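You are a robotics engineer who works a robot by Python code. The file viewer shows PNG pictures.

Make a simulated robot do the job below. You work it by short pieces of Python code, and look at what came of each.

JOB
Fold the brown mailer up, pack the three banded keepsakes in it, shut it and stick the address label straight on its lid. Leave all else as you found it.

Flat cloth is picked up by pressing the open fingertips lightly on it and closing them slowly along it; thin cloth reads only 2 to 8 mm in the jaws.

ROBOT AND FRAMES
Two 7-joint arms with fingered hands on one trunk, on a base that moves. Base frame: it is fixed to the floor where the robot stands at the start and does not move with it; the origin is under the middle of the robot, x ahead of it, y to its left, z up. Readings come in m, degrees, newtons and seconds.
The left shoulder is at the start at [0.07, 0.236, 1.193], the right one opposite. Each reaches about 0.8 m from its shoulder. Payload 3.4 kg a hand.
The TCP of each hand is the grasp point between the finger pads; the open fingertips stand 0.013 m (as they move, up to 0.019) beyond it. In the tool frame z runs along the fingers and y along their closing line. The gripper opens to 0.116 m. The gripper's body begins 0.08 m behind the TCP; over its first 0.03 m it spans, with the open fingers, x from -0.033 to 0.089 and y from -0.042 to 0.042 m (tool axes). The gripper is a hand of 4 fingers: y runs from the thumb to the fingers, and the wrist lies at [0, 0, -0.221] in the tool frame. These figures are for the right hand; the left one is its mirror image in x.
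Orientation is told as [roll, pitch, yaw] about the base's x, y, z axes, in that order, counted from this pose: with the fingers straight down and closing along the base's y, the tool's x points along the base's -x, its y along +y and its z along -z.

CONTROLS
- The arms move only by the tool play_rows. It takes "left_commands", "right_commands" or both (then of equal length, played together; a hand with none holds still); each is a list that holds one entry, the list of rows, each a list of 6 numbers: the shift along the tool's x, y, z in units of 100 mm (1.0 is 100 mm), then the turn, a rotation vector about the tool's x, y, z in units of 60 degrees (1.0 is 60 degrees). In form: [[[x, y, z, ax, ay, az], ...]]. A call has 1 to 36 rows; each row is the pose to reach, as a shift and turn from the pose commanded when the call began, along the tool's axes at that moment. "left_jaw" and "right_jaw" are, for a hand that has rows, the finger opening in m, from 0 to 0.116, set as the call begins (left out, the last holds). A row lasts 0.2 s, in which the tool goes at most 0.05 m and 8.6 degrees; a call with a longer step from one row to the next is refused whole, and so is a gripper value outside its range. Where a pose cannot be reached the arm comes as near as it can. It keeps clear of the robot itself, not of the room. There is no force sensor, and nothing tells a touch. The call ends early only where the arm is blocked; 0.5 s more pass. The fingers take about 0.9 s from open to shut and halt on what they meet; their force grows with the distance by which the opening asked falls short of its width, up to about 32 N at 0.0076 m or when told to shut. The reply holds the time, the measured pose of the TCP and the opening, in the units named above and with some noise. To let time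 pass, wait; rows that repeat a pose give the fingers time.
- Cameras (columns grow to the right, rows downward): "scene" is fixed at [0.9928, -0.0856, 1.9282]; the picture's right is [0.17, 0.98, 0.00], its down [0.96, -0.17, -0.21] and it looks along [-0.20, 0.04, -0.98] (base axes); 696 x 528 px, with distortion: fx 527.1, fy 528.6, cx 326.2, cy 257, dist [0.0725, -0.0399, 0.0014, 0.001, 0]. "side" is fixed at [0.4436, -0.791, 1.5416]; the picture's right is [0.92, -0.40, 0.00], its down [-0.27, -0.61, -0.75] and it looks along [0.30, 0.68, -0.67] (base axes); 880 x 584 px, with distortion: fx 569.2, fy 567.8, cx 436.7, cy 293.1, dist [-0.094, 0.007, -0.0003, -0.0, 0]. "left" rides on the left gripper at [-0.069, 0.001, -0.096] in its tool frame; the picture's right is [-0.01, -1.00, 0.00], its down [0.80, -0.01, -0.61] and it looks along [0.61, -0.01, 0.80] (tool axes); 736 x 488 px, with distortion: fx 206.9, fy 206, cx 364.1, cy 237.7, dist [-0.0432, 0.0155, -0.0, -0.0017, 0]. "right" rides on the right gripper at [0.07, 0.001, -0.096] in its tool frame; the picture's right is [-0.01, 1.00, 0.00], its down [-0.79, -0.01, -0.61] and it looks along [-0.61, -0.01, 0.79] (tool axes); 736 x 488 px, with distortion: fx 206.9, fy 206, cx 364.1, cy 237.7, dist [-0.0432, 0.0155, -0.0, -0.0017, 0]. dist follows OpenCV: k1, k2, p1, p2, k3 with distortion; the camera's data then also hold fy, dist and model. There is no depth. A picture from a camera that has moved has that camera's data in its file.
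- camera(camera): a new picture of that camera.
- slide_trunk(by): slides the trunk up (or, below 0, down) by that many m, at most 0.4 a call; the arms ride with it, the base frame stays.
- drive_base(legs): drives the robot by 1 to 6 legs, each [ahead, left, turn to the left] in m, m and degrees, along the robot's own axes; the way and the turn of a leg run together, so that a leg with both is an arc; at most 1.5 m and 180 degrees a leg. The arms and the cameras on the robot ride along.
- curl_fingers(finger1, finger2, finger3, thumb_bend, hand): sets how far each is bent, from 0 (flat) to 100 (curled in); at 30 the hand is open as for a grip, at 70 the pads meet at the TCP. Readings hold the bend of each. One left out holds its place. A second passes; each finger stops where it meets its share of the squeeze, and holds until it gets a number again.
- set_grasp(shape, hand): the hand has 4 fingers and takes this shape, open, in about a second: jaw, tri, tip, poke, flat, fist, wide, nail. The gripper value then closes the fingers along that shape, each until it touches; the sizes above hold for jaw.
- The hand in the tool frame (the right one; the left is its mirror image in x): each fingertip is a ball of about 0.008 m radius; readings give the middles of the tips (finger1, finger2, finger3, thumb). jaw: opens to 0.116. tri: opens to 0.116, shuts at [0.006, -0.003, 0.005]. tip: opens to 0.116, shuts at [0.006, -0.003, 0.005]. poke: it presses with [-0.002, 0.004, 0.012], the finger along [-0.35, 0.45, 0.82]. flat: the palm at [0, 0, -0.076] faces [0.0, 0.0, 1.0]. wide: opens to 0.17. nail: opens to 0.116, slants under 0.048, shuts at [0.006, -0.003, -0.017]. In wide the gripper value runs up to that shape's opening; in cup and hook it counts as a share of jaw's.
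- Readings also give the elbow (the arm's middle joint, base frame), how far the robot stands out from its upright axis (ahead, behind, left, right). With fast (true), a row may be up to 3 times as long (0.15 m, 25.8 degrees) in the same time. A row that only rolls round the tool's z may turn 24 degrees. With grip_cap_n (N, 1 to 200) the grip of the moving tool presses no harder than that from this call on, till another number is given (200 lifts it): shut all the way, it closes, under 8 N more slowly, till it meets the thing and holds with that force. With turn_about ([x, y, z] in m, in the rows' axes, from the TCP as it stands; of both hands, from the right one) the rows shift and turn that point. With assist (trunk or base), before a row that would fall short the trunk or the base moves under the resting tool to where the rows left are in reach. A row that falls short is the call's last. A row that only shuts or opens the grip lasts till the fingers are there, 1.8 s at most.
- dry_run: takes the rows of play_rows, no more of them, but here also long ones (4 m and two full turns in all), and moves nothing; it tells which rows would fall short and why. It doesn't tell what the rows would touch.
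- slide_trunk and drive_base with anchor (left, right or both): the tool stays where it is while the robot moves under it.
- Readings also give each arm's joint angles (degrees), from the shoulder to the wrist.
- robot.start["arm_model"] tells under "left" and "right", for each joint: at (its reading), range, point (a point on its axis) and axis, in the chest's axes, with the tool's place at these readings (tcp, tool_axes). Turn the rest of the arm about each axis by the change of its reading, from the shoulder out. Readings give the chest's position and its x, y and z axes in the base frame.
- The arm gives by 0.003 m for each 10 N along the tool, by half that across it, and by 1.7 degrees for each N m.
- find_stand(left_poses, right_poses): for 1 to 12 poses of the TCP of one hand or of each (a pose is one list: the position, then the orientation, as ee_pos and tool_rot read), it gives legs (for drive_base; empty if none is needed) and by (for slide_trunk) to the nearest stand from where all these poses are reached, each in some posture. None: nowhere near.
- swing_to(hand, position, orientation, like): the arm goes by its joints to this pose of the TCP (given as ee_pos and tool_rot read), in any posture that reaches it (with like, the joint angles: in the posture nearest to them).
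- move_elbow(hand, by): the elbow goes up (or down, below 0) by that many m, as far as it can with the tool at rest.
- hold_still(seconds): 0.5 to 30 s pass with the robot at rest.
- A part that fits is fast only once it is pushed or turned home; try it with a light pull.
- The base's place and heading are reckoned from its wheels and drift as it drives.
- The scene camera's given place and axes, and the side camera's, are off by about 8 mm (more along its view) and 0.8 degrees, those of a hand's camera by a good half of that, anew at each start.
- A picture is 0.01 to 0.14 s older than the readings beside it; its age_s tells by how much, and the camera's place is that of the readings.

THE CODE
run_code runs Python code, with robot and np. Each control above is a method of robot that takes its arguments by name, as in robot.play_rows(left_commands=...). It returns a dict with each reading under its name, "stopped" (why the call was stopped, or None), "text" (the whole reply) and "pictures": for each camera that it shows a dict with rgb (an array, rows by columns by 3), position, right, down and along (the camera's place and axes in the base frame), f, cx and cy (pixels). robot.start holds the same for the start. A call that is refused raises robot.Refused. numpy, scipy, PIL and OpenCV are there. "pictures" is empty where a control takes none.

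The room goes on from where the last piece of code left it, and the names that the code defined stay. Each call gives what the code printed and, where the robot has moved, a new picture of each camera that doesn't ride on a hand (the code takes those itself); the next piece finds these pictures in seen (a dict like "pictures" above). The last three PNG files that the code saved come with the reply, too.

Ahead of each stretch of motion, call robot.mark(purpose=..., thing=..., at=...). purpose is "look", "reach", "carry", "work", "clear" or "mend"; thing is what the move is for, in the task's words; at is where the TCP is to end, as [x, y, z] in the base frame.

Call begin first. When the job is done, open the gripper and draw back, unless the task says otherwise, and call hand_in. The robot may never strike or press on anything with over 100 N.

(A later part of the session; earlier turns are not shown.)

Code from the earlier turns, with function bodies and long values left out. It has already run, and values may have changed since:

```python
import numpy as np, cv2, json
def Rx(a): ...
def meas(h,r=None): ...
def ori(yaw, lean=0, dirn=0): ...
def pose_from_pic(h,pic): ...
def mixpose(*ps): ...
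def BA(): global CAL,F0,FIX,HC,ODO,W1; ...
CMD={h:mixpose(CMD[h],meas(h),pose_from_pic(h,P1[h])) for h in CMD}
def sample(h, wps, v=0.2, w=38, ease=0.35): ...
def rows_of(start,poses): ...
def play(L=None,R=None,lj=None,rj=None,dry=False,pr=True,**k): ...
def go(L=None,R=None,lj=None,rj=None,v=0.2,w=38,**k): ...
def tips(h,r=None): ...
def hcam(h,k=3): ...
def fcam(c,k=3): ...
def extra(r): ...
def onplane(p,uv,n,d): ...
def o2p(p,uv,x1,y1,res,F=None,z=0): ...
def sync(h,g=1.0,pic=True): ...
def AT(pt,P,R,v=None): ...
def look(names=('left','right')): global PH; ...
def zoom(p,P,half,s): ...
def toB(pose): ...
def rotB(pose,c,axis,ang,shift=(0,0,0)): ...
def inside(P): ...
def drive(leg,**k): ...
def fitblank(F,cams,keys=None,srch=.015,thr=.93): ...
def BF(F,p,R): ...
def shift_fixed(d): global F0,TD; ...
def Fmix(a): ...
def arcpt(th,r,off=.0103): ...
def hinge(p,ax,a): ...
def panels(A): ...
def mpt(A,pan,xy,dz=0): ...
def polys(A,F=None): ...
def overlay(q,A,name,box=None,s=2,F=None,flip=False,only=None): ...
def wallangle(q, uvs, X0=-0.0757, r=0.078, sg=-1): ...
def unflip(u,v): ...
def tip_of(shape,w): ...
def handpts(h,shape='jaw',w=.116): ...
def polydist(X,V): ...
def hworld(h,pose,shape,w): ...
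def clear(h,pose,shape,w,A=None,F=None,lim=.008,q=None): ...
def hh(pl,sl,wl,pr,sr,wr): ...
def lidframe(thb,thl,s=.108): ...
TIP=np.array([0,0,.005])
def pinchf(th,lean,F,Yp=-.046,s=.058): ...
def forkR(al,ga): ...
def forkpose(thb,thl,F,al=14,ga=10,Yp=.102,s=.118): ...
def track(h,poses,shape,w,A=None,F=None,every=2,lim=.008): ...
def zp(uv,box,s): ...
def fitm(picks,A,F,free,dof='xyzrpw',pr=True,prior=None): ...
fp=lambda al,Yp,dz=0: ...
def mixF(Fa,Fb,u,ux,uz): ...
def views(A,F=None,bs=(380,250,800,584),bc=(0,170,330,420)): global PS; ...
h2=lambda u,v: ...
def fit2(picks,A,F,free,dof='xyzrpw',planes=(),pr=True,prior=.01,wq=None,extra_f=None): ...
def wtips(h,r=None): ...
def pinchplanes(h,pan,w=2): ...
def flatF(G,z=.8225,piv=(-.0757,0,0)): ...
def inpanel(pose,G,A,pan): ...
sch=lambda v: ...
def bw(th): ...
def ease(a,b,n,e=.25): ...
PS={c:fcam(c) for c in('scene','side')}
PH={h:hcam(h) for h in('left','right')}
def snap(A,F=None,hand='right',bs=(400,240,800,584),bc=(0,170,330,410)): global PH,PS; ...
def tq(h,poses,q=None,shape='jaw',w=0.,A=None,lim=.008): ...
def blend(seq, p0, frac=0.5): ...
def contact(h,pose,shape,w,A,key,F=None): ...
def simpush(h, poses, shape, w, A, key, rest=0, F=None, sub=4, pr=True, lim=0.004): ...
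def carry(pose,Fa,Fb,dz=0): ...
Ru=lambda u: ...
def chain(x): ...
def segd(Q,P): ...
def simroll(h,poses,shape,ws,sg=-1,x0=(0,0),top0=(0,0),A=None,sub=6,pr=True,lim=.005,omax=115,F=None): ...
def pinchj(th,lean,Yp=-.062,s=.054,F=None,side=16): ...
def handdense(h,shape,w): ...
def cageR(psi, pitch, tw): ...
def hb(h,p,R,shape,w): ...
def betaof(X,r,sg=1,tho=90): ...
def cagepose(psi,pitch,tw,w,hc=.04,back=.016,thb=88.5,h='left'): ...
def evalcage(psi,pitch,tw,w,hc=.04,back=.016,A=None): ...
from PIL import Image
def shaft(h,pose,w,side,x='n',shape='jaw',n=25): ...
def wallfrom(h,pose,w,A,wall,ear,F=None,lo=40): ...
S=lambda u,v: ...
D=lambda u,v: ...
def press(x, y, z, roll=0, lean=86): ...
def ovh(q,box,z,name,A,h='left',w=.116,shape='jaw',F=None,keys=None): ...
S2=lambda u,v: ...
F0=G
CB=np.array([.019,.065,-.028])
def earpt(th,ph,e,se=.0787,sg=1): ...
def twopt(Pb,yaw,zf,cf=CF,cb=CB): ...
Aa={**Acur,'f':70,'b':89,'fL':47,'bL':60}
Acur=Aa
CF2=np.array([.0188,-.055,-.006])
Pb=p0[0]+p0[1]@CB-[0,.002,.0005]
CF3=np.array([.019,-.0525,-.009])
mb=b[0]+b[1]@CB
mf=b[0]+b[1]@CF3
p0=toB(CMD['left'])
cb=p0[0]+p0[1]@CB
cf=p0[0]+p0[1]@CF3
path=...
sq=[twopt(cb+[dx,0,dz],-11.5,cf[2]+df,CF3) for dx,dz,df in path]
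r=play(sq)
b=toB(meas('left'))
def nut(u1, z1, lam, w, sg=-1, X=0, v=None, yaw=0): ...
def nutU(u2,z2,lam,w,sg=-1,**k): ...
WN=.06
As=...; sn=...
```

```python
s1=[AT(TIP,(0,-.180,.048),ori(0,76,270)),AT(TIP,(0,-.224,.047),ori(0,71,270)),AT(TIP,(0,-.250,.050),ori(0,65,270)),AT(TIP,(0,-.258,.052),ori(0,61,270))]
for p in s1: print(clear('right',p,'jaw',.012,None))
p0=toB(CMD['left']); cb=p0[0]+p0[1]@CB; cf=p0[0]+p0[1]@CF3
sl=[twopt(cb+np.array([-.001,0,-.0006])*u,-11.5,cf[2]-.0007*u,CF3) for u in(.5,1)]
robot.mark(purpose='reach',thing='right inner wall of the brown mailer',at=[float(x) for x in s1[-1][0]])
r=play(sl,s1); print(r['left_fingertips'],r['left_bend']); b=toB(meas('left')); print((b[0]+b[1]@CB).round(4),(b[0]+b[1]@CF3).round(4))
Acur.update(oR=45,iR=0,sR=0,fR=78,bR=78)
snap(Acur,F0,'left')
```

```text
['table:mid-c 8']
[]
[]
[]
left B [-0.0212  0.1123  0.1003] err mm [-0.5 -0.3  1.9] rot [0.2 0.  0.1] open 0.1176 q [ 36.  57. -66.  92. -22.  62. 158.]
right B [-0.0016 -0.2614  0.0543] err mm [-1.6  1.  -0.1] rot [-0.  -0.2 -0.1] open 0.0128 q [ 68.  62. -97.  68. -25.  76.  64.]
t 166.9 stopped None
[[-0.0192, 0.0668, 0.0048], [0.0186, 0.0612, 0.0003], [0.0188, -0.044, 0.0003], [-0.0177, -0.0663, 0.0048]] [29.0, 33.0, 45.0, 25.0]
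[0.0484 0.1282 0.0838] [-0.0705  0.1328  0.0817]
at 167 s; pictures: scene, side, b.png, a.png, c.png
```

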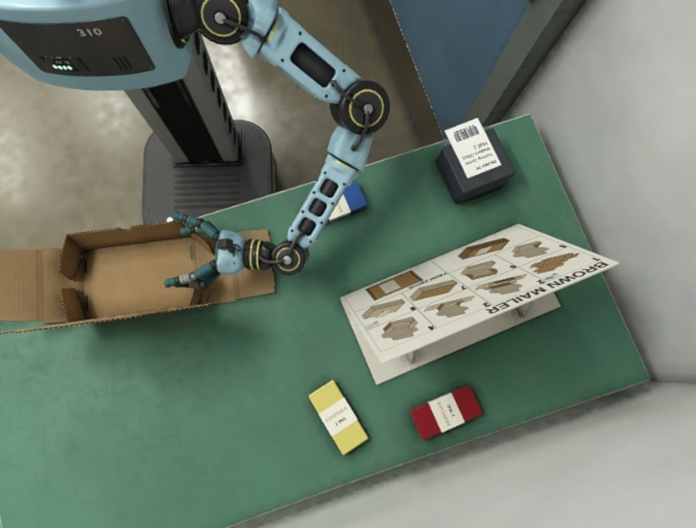

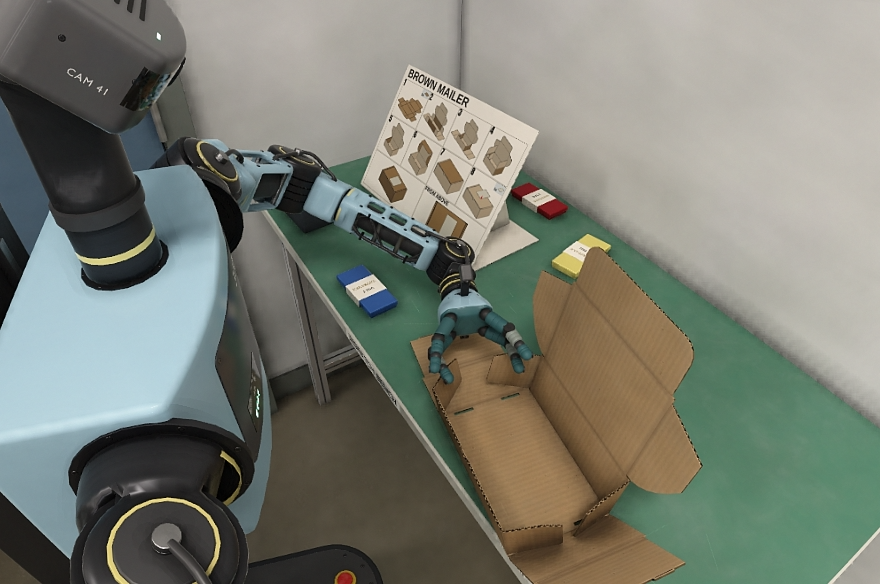

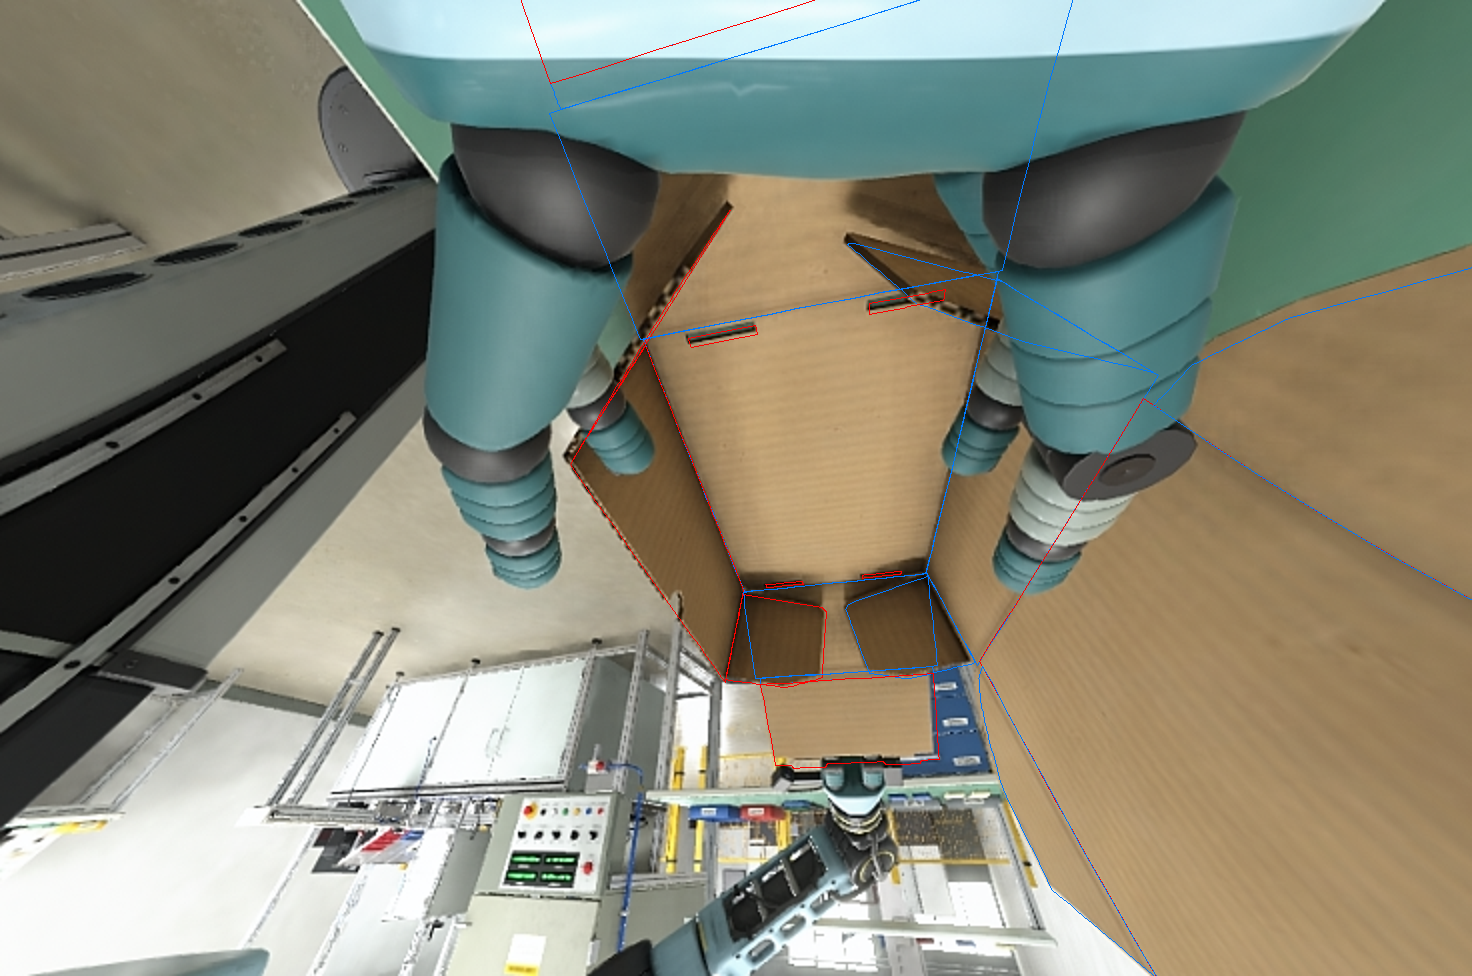

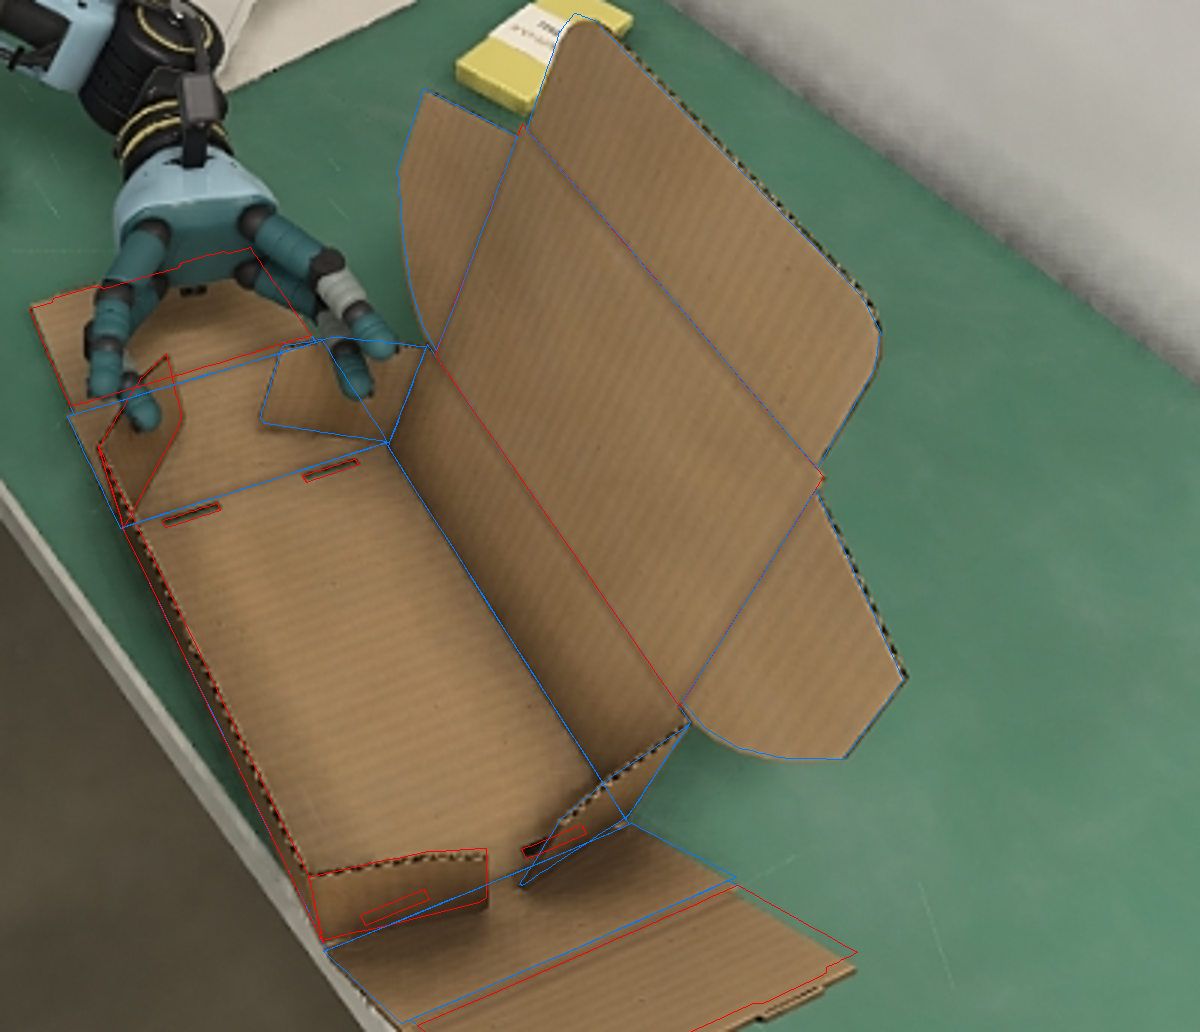

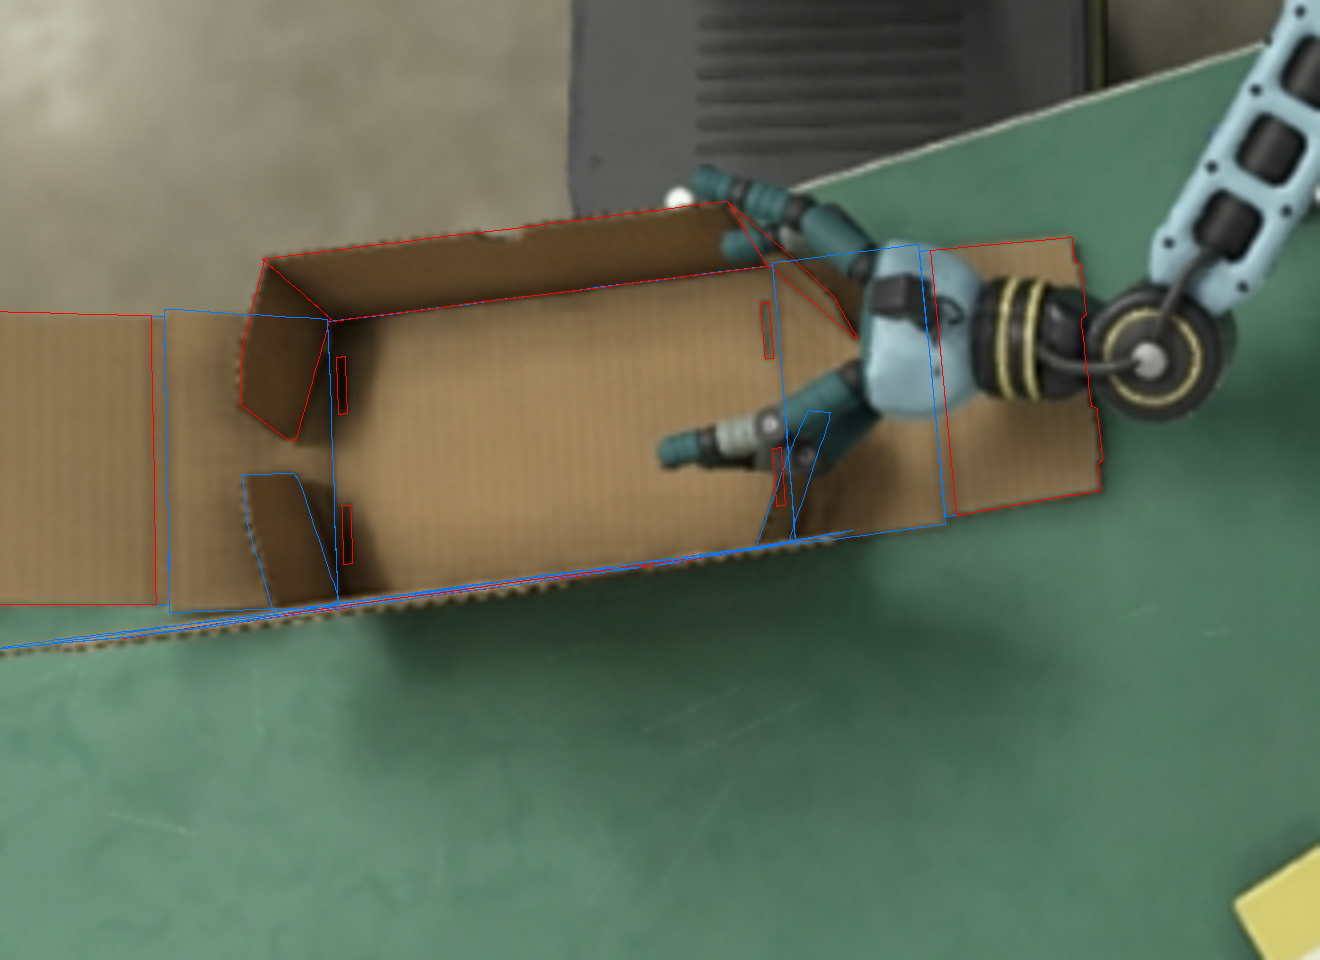

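```python
Acur.update(oR=42)
wn=[nutU(-.108,.087,62,WN),nutU(-.075,.108,64,WN,v=.09),nutU(-.035,.122,66,WN,v=.09),nutU(.002,.123,63,WN,v=.08),nut(-.011,.055,54,WN,v=.06),nut(-.0102,.054,40,WN,v=.06),nut(-.010,.053,30,WN,v=.06)]
sn=sample('right',wn,.10,w=30); print(len(sn))
As=simroll('right',sn,'jaw',WN,-1,(42,0),(84,0),Acur,lim=.004,pr=False)
robot.mark(purpose='work',thing='roll the right side wall of the brown mailer over its ears',at=[float(x) for x in sn[-1][0]])
r=play(R=sn,rj=WN); print(r['left_fingertips'],r['left_bend'],r['right_fingertips'])
Acur.update({k:As[-1][k] for k in('oR','sR','iR')}); Acur.update(fR=90,bR=90); print(Acur)
snap(Acur,F0,'left')
```

```text
16
left B [-0.0211  0.1125  0.1003] err mm [-0.5 -0.1  1.9] rot [0.1 0.  0.1] open 0.1176 q [ 36.  57. -66.  92. -22.  62. 158.]
right B [-0.0013 -0.0975  0.0782] err mm [-1.3  0.1  1.9] rot [ 0.2  0.1 -0.1] open 0.0599 q [  96.   51. -115.  105.  -66.   49.  124.]
t 170.5 stopped None
[[-0.0192, 0.0668, 0.0048], [0.0186, 0.0612, 0.0003], [0.0188, -0.044, 0.0003], [-0.0177, -0.0663, 0.0048]] [29.0, 33.0, 45.0, 25.0] [[0.0194, 0.0382, 0.004], [-0.0184, 0.0377, 0.0042], [-0.0192, -0.0378, 0.0047], [0.0188, -0.0378, 0.0044]]
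{'f': 79.5, 'b': 80.5, 'lid': np.float64(0.5000253513957812), 'tuck': 2, 'fR': 90, 'bR': 90, 'dL': np.float64(2.588040550340716), 'dR': np.float64(2.313430244126337), 'oR': np.float64(89.20887408471991), 'sR': np.float64(45.53380063694163), 'iR': np.float64(45.53380063694163), 'fL': 48, 'bL': 65}
at 171 s; pictures: scene, side, b.png, a.png, c.png
```

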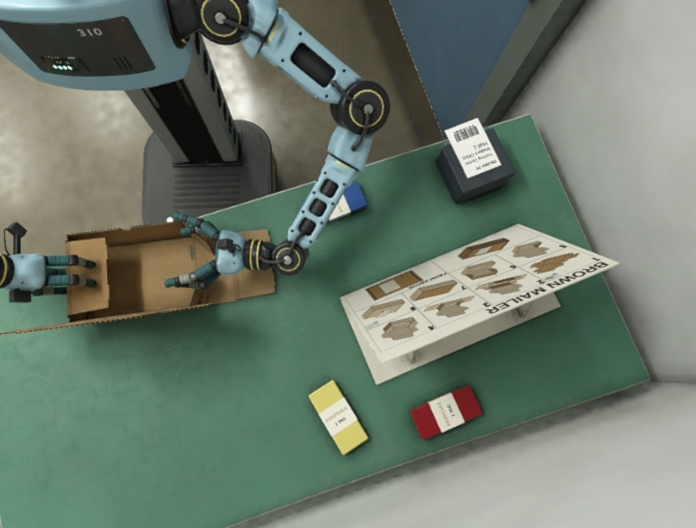

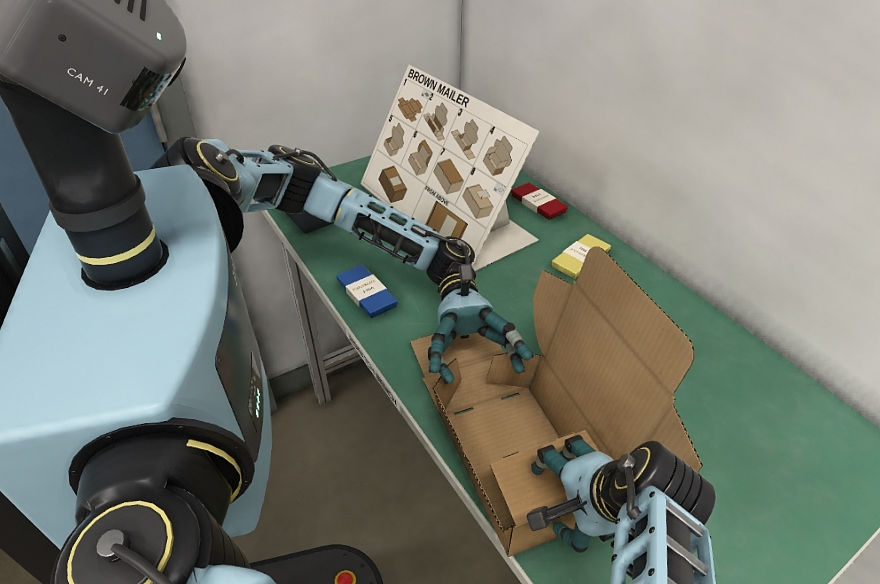

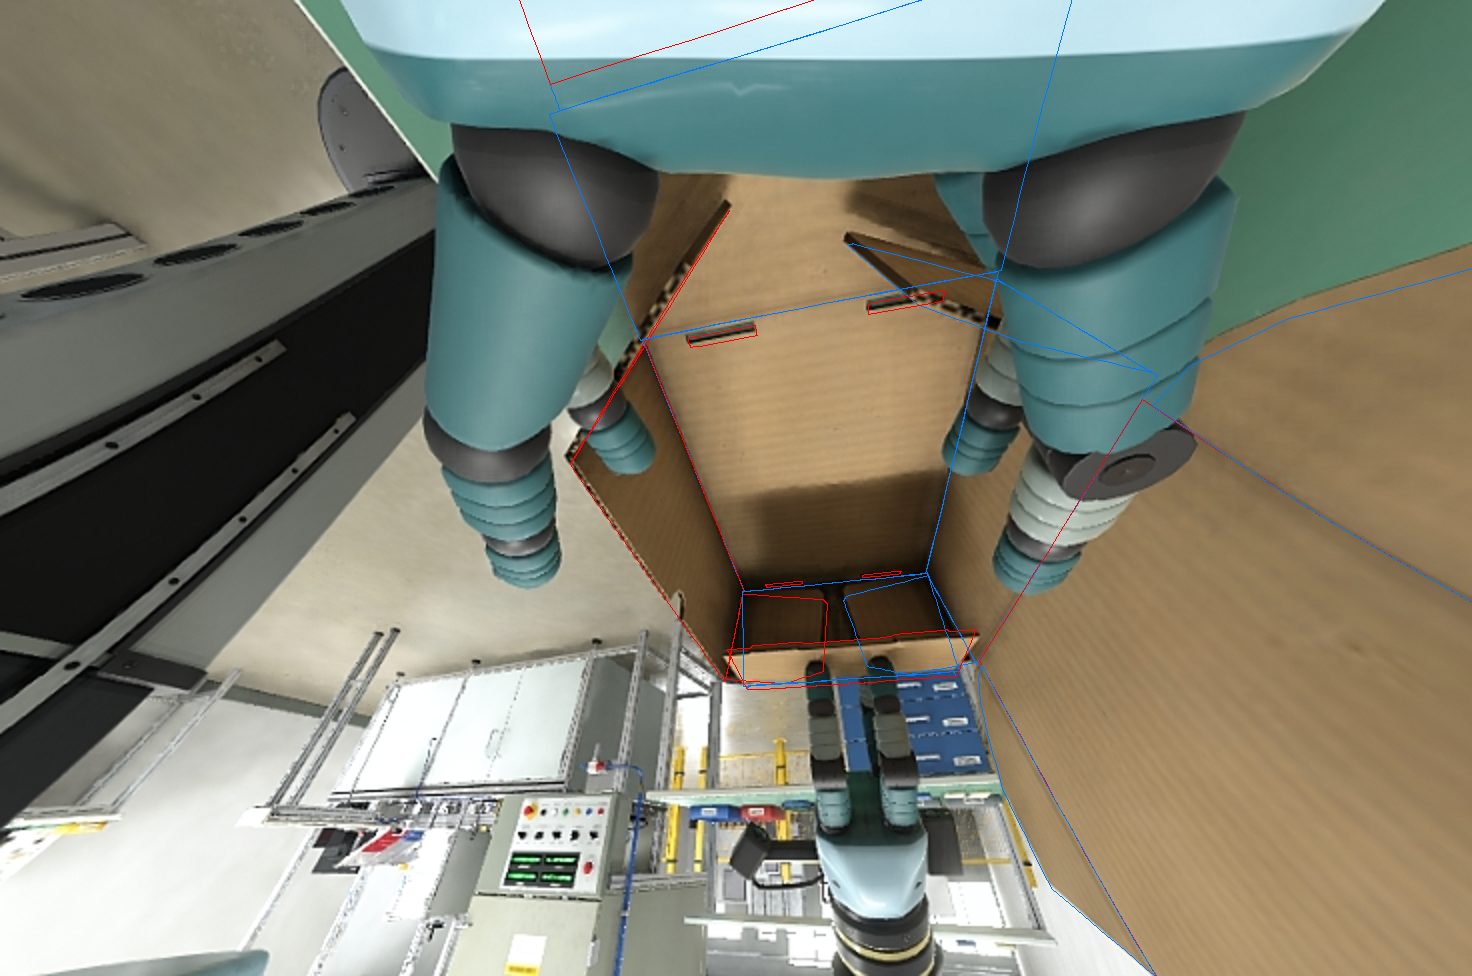

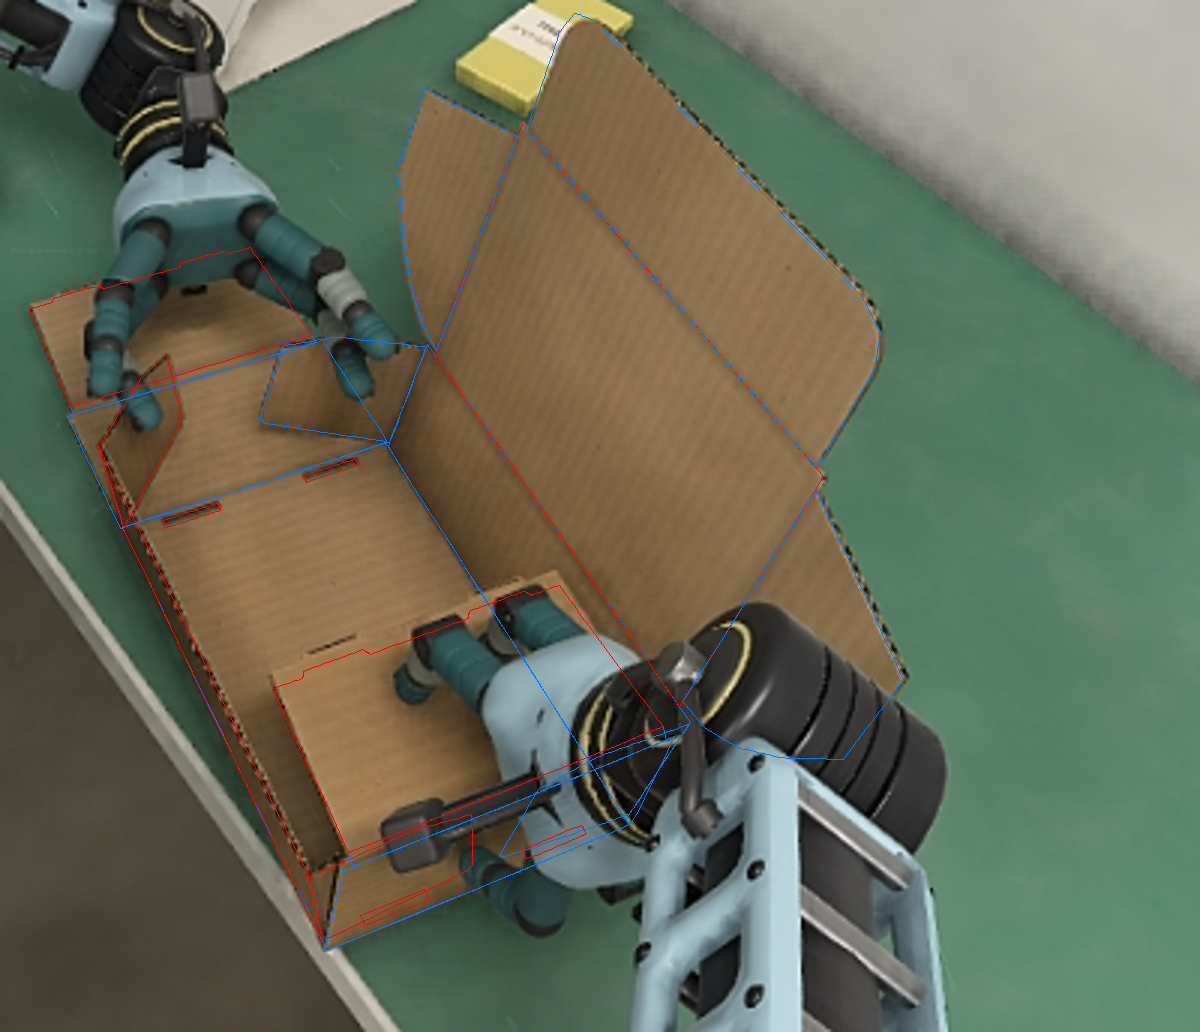

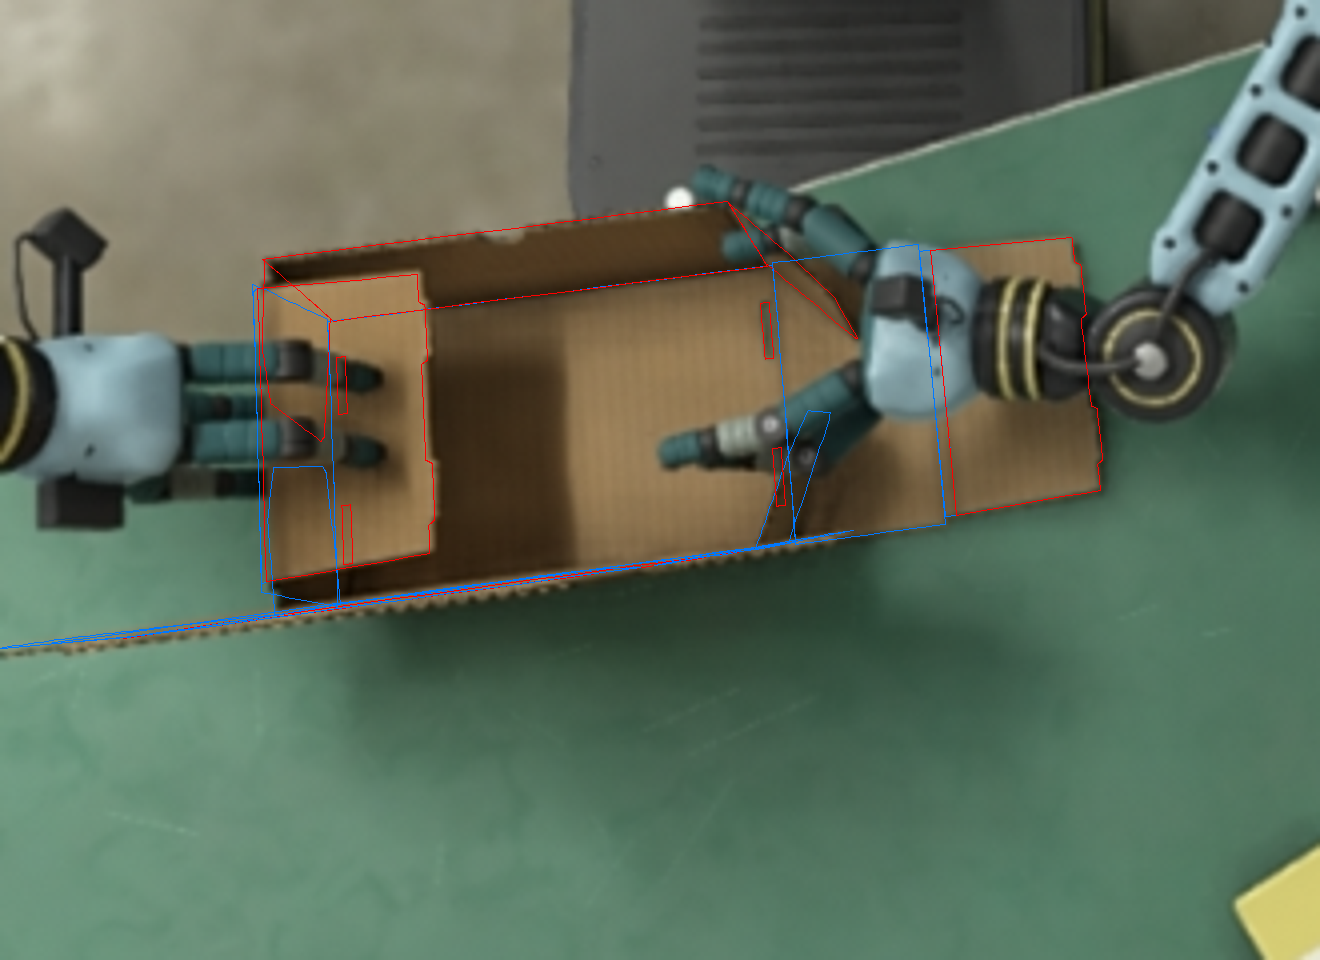

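```python
overlay(PH['right'],Acur,'b.png',None,2,F=F0,flip=True,only=['fR','f','oR','iR','sR'])
Image.fromarray(PH['right']['rgb']).rotate(180).crop((260,250,520,488)).resize((1300,1190),Image.BICUBIC).save('c.png')
Image.fromarray(PS['side']['rgb']).crop((480,490,560,570)).resize((960,960),Image.BICUBIC).save('a.png')
```

```text
at 171 s; pictures: b.png, c.png, a.png
```

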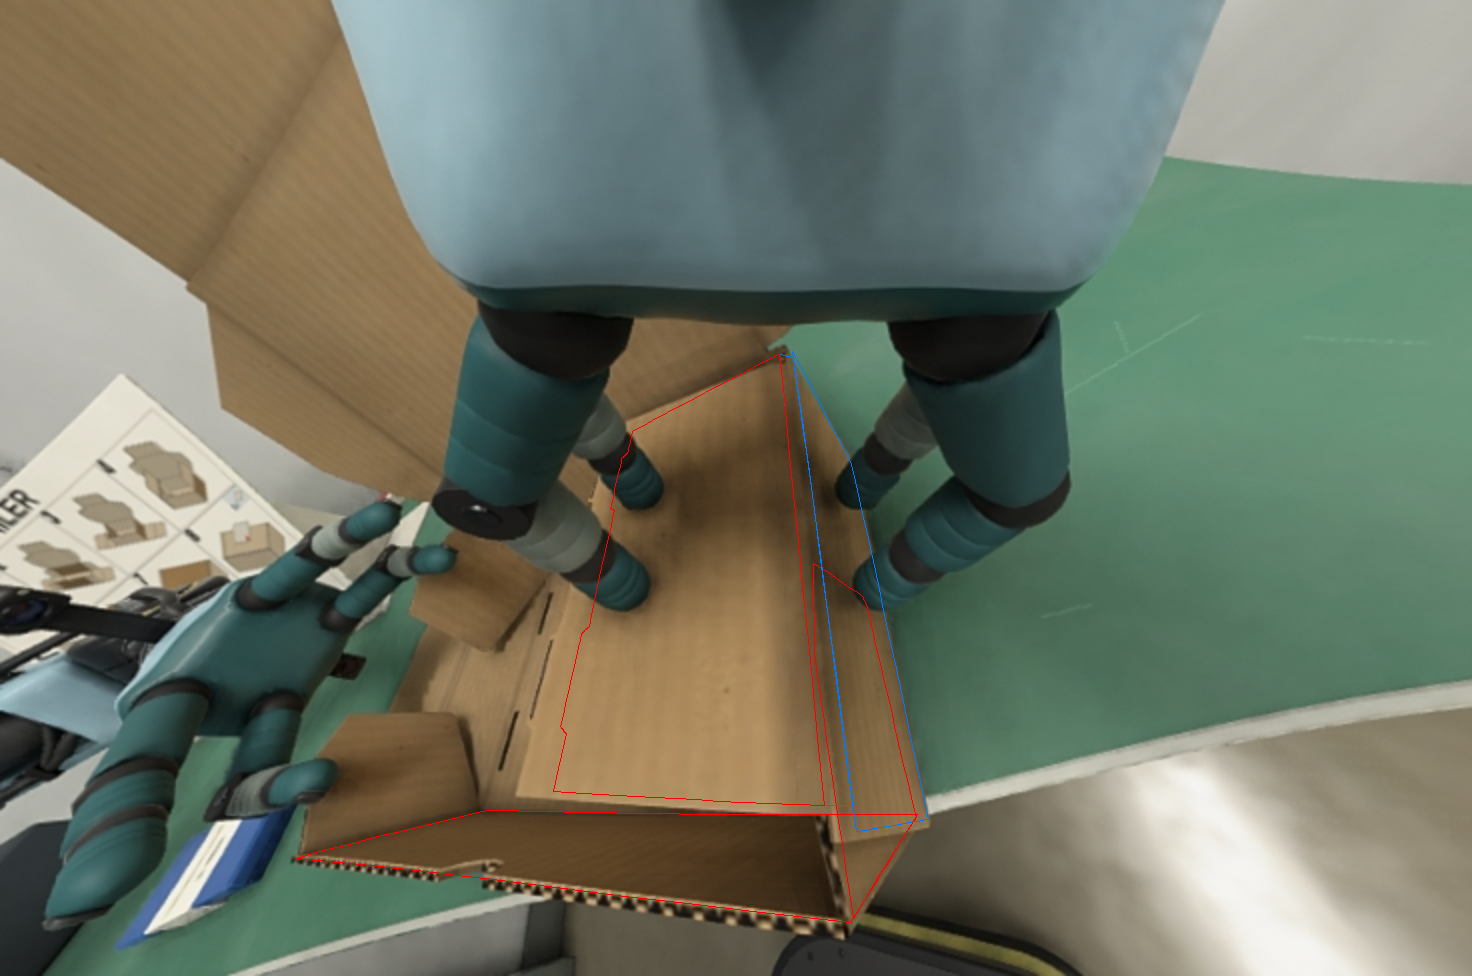

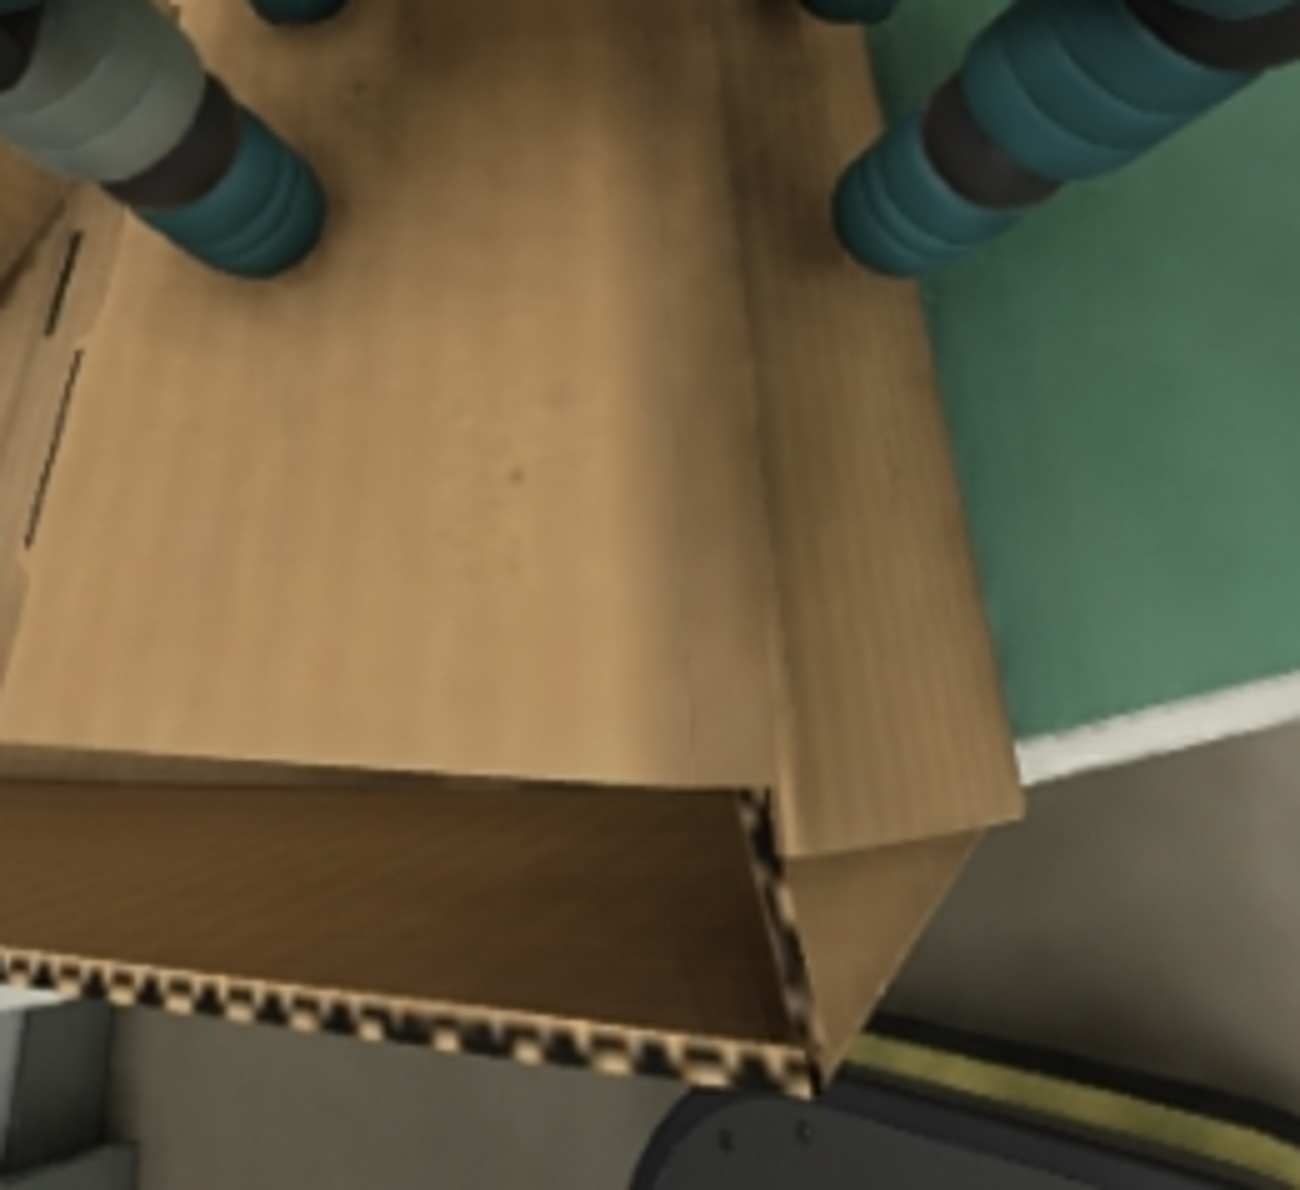

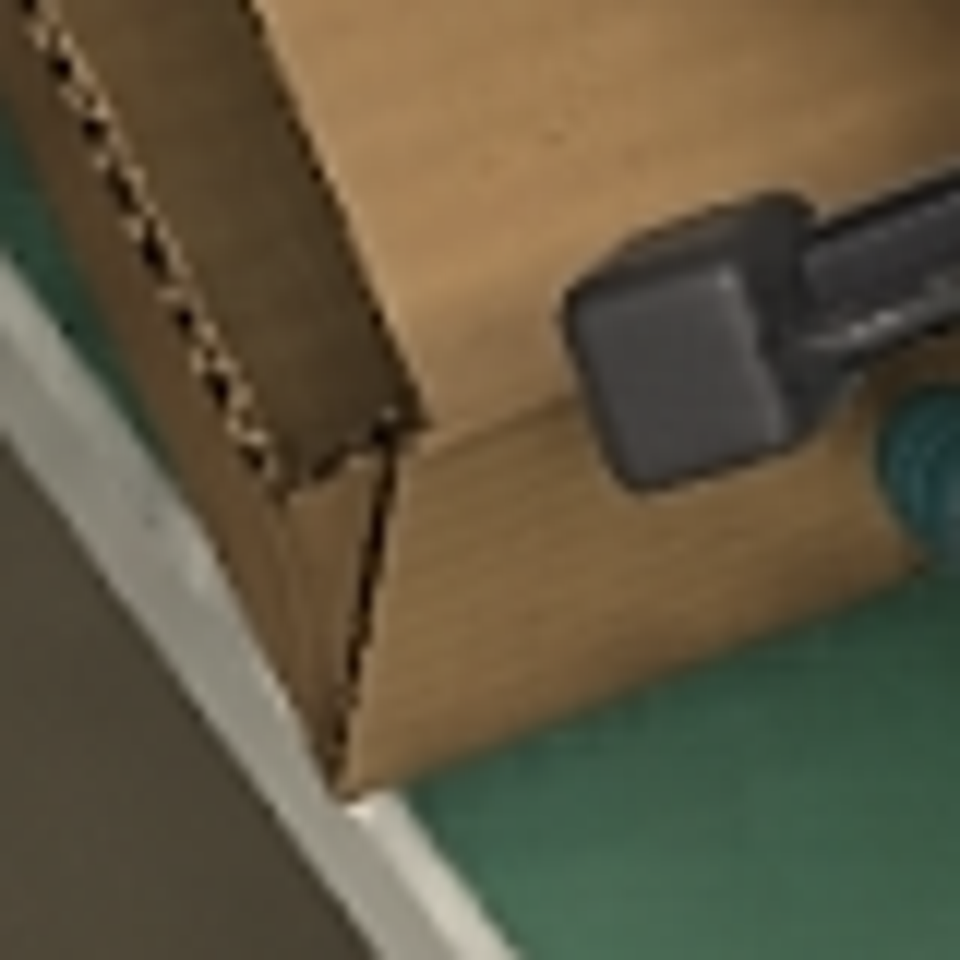

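```python
wn=[nut(-.0115,.050,18,WN),nut(-.013,.043,7,WN)]
sn=sample('right',wn,.06,w=30)
robot.mark(purpose='work',thing='fold the right inner wall of the brown mailer down over the ears',at=[float(x) for x in AT(TIP,(0,-.117,.024),ori(0))[0]])
r=play(R=sn)
s2=[AT(TIP,(0,-.108,.034),ori(0,3,270)),AT(TIP,(0,-.1165,.027),ori(0,0,270)),AT(TIP,(0,-.117,.024),ori(0)),AT(TIP,(0,-.117,.024),ori(0))]
r=play(R=s2,rj=0); print(r['left_fingertips'],r['left_bend'],r['right_fingertips'],r['right_bend']); print(((wtips('right')-F0[0])@F0[1]).round(4))
Acur.update(oR=90,sR=90,iR=90)
snap(Acur,F0,'right')
```

```text
left B [-0.0207  0.1128  0.1   ] err mm [-0.1  0.1  1.6] rot [ 0.2 -0.   0.2] open 0.1176 q [ 36.  58. -66.  93. -22.  62. 158.]
right B [-0.0007 -0.092   0.051 ] err mm [-0.7  1.9 -1.6] rot [ 0.1 -0.   0. ] open 0.0602 q [ 104.   33. -124.  104.  -80.   56.  148.]
t 172.4 stopped None
left B [-0.0223  0.113   0.0996] err mm [-1.7  0.3  1.2] rot [0.  0.1 0.1] open 0.1176 q [ 36.  57. -66.  92. -22.  62. 158.]
right B [-0.001  -0.1128  0.0347] err mm [-1.   4.2  5.7] rot [ 1.5 -0.3  0.1] open 0.0396 q [ 104.   31. -127.  102.  -83.   58.  149.]
t 173.9 stopped None
[[-0.0192, 0.0668, 0.0048], [0.0195, 0.0621, 0.0006], [0.0186, -0.0414, -0.0008], [-0.0177, -0.0663, 0.0048]] [29.0, 33.0, 47.0, 25.0] [[0.019, 0.0514, 0.0034], [-0.0186, 0.0508, 0.0029], [-0.0189, -0.0185, 0.0048], [0.0193, -0.0163, 0.0051]] [40.0, 40.0, 63.0, 63.0]
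[[-0.0201 -0.0613  0.0326]
 [ 0.0175 -0.0619  0.0332]
 [ 0.018  -0.1311  0.0295]
 [-0.0202 -0.129   0.0291]]
at 174 s; pictures: scene, side, b.png, a.png, c.png
```

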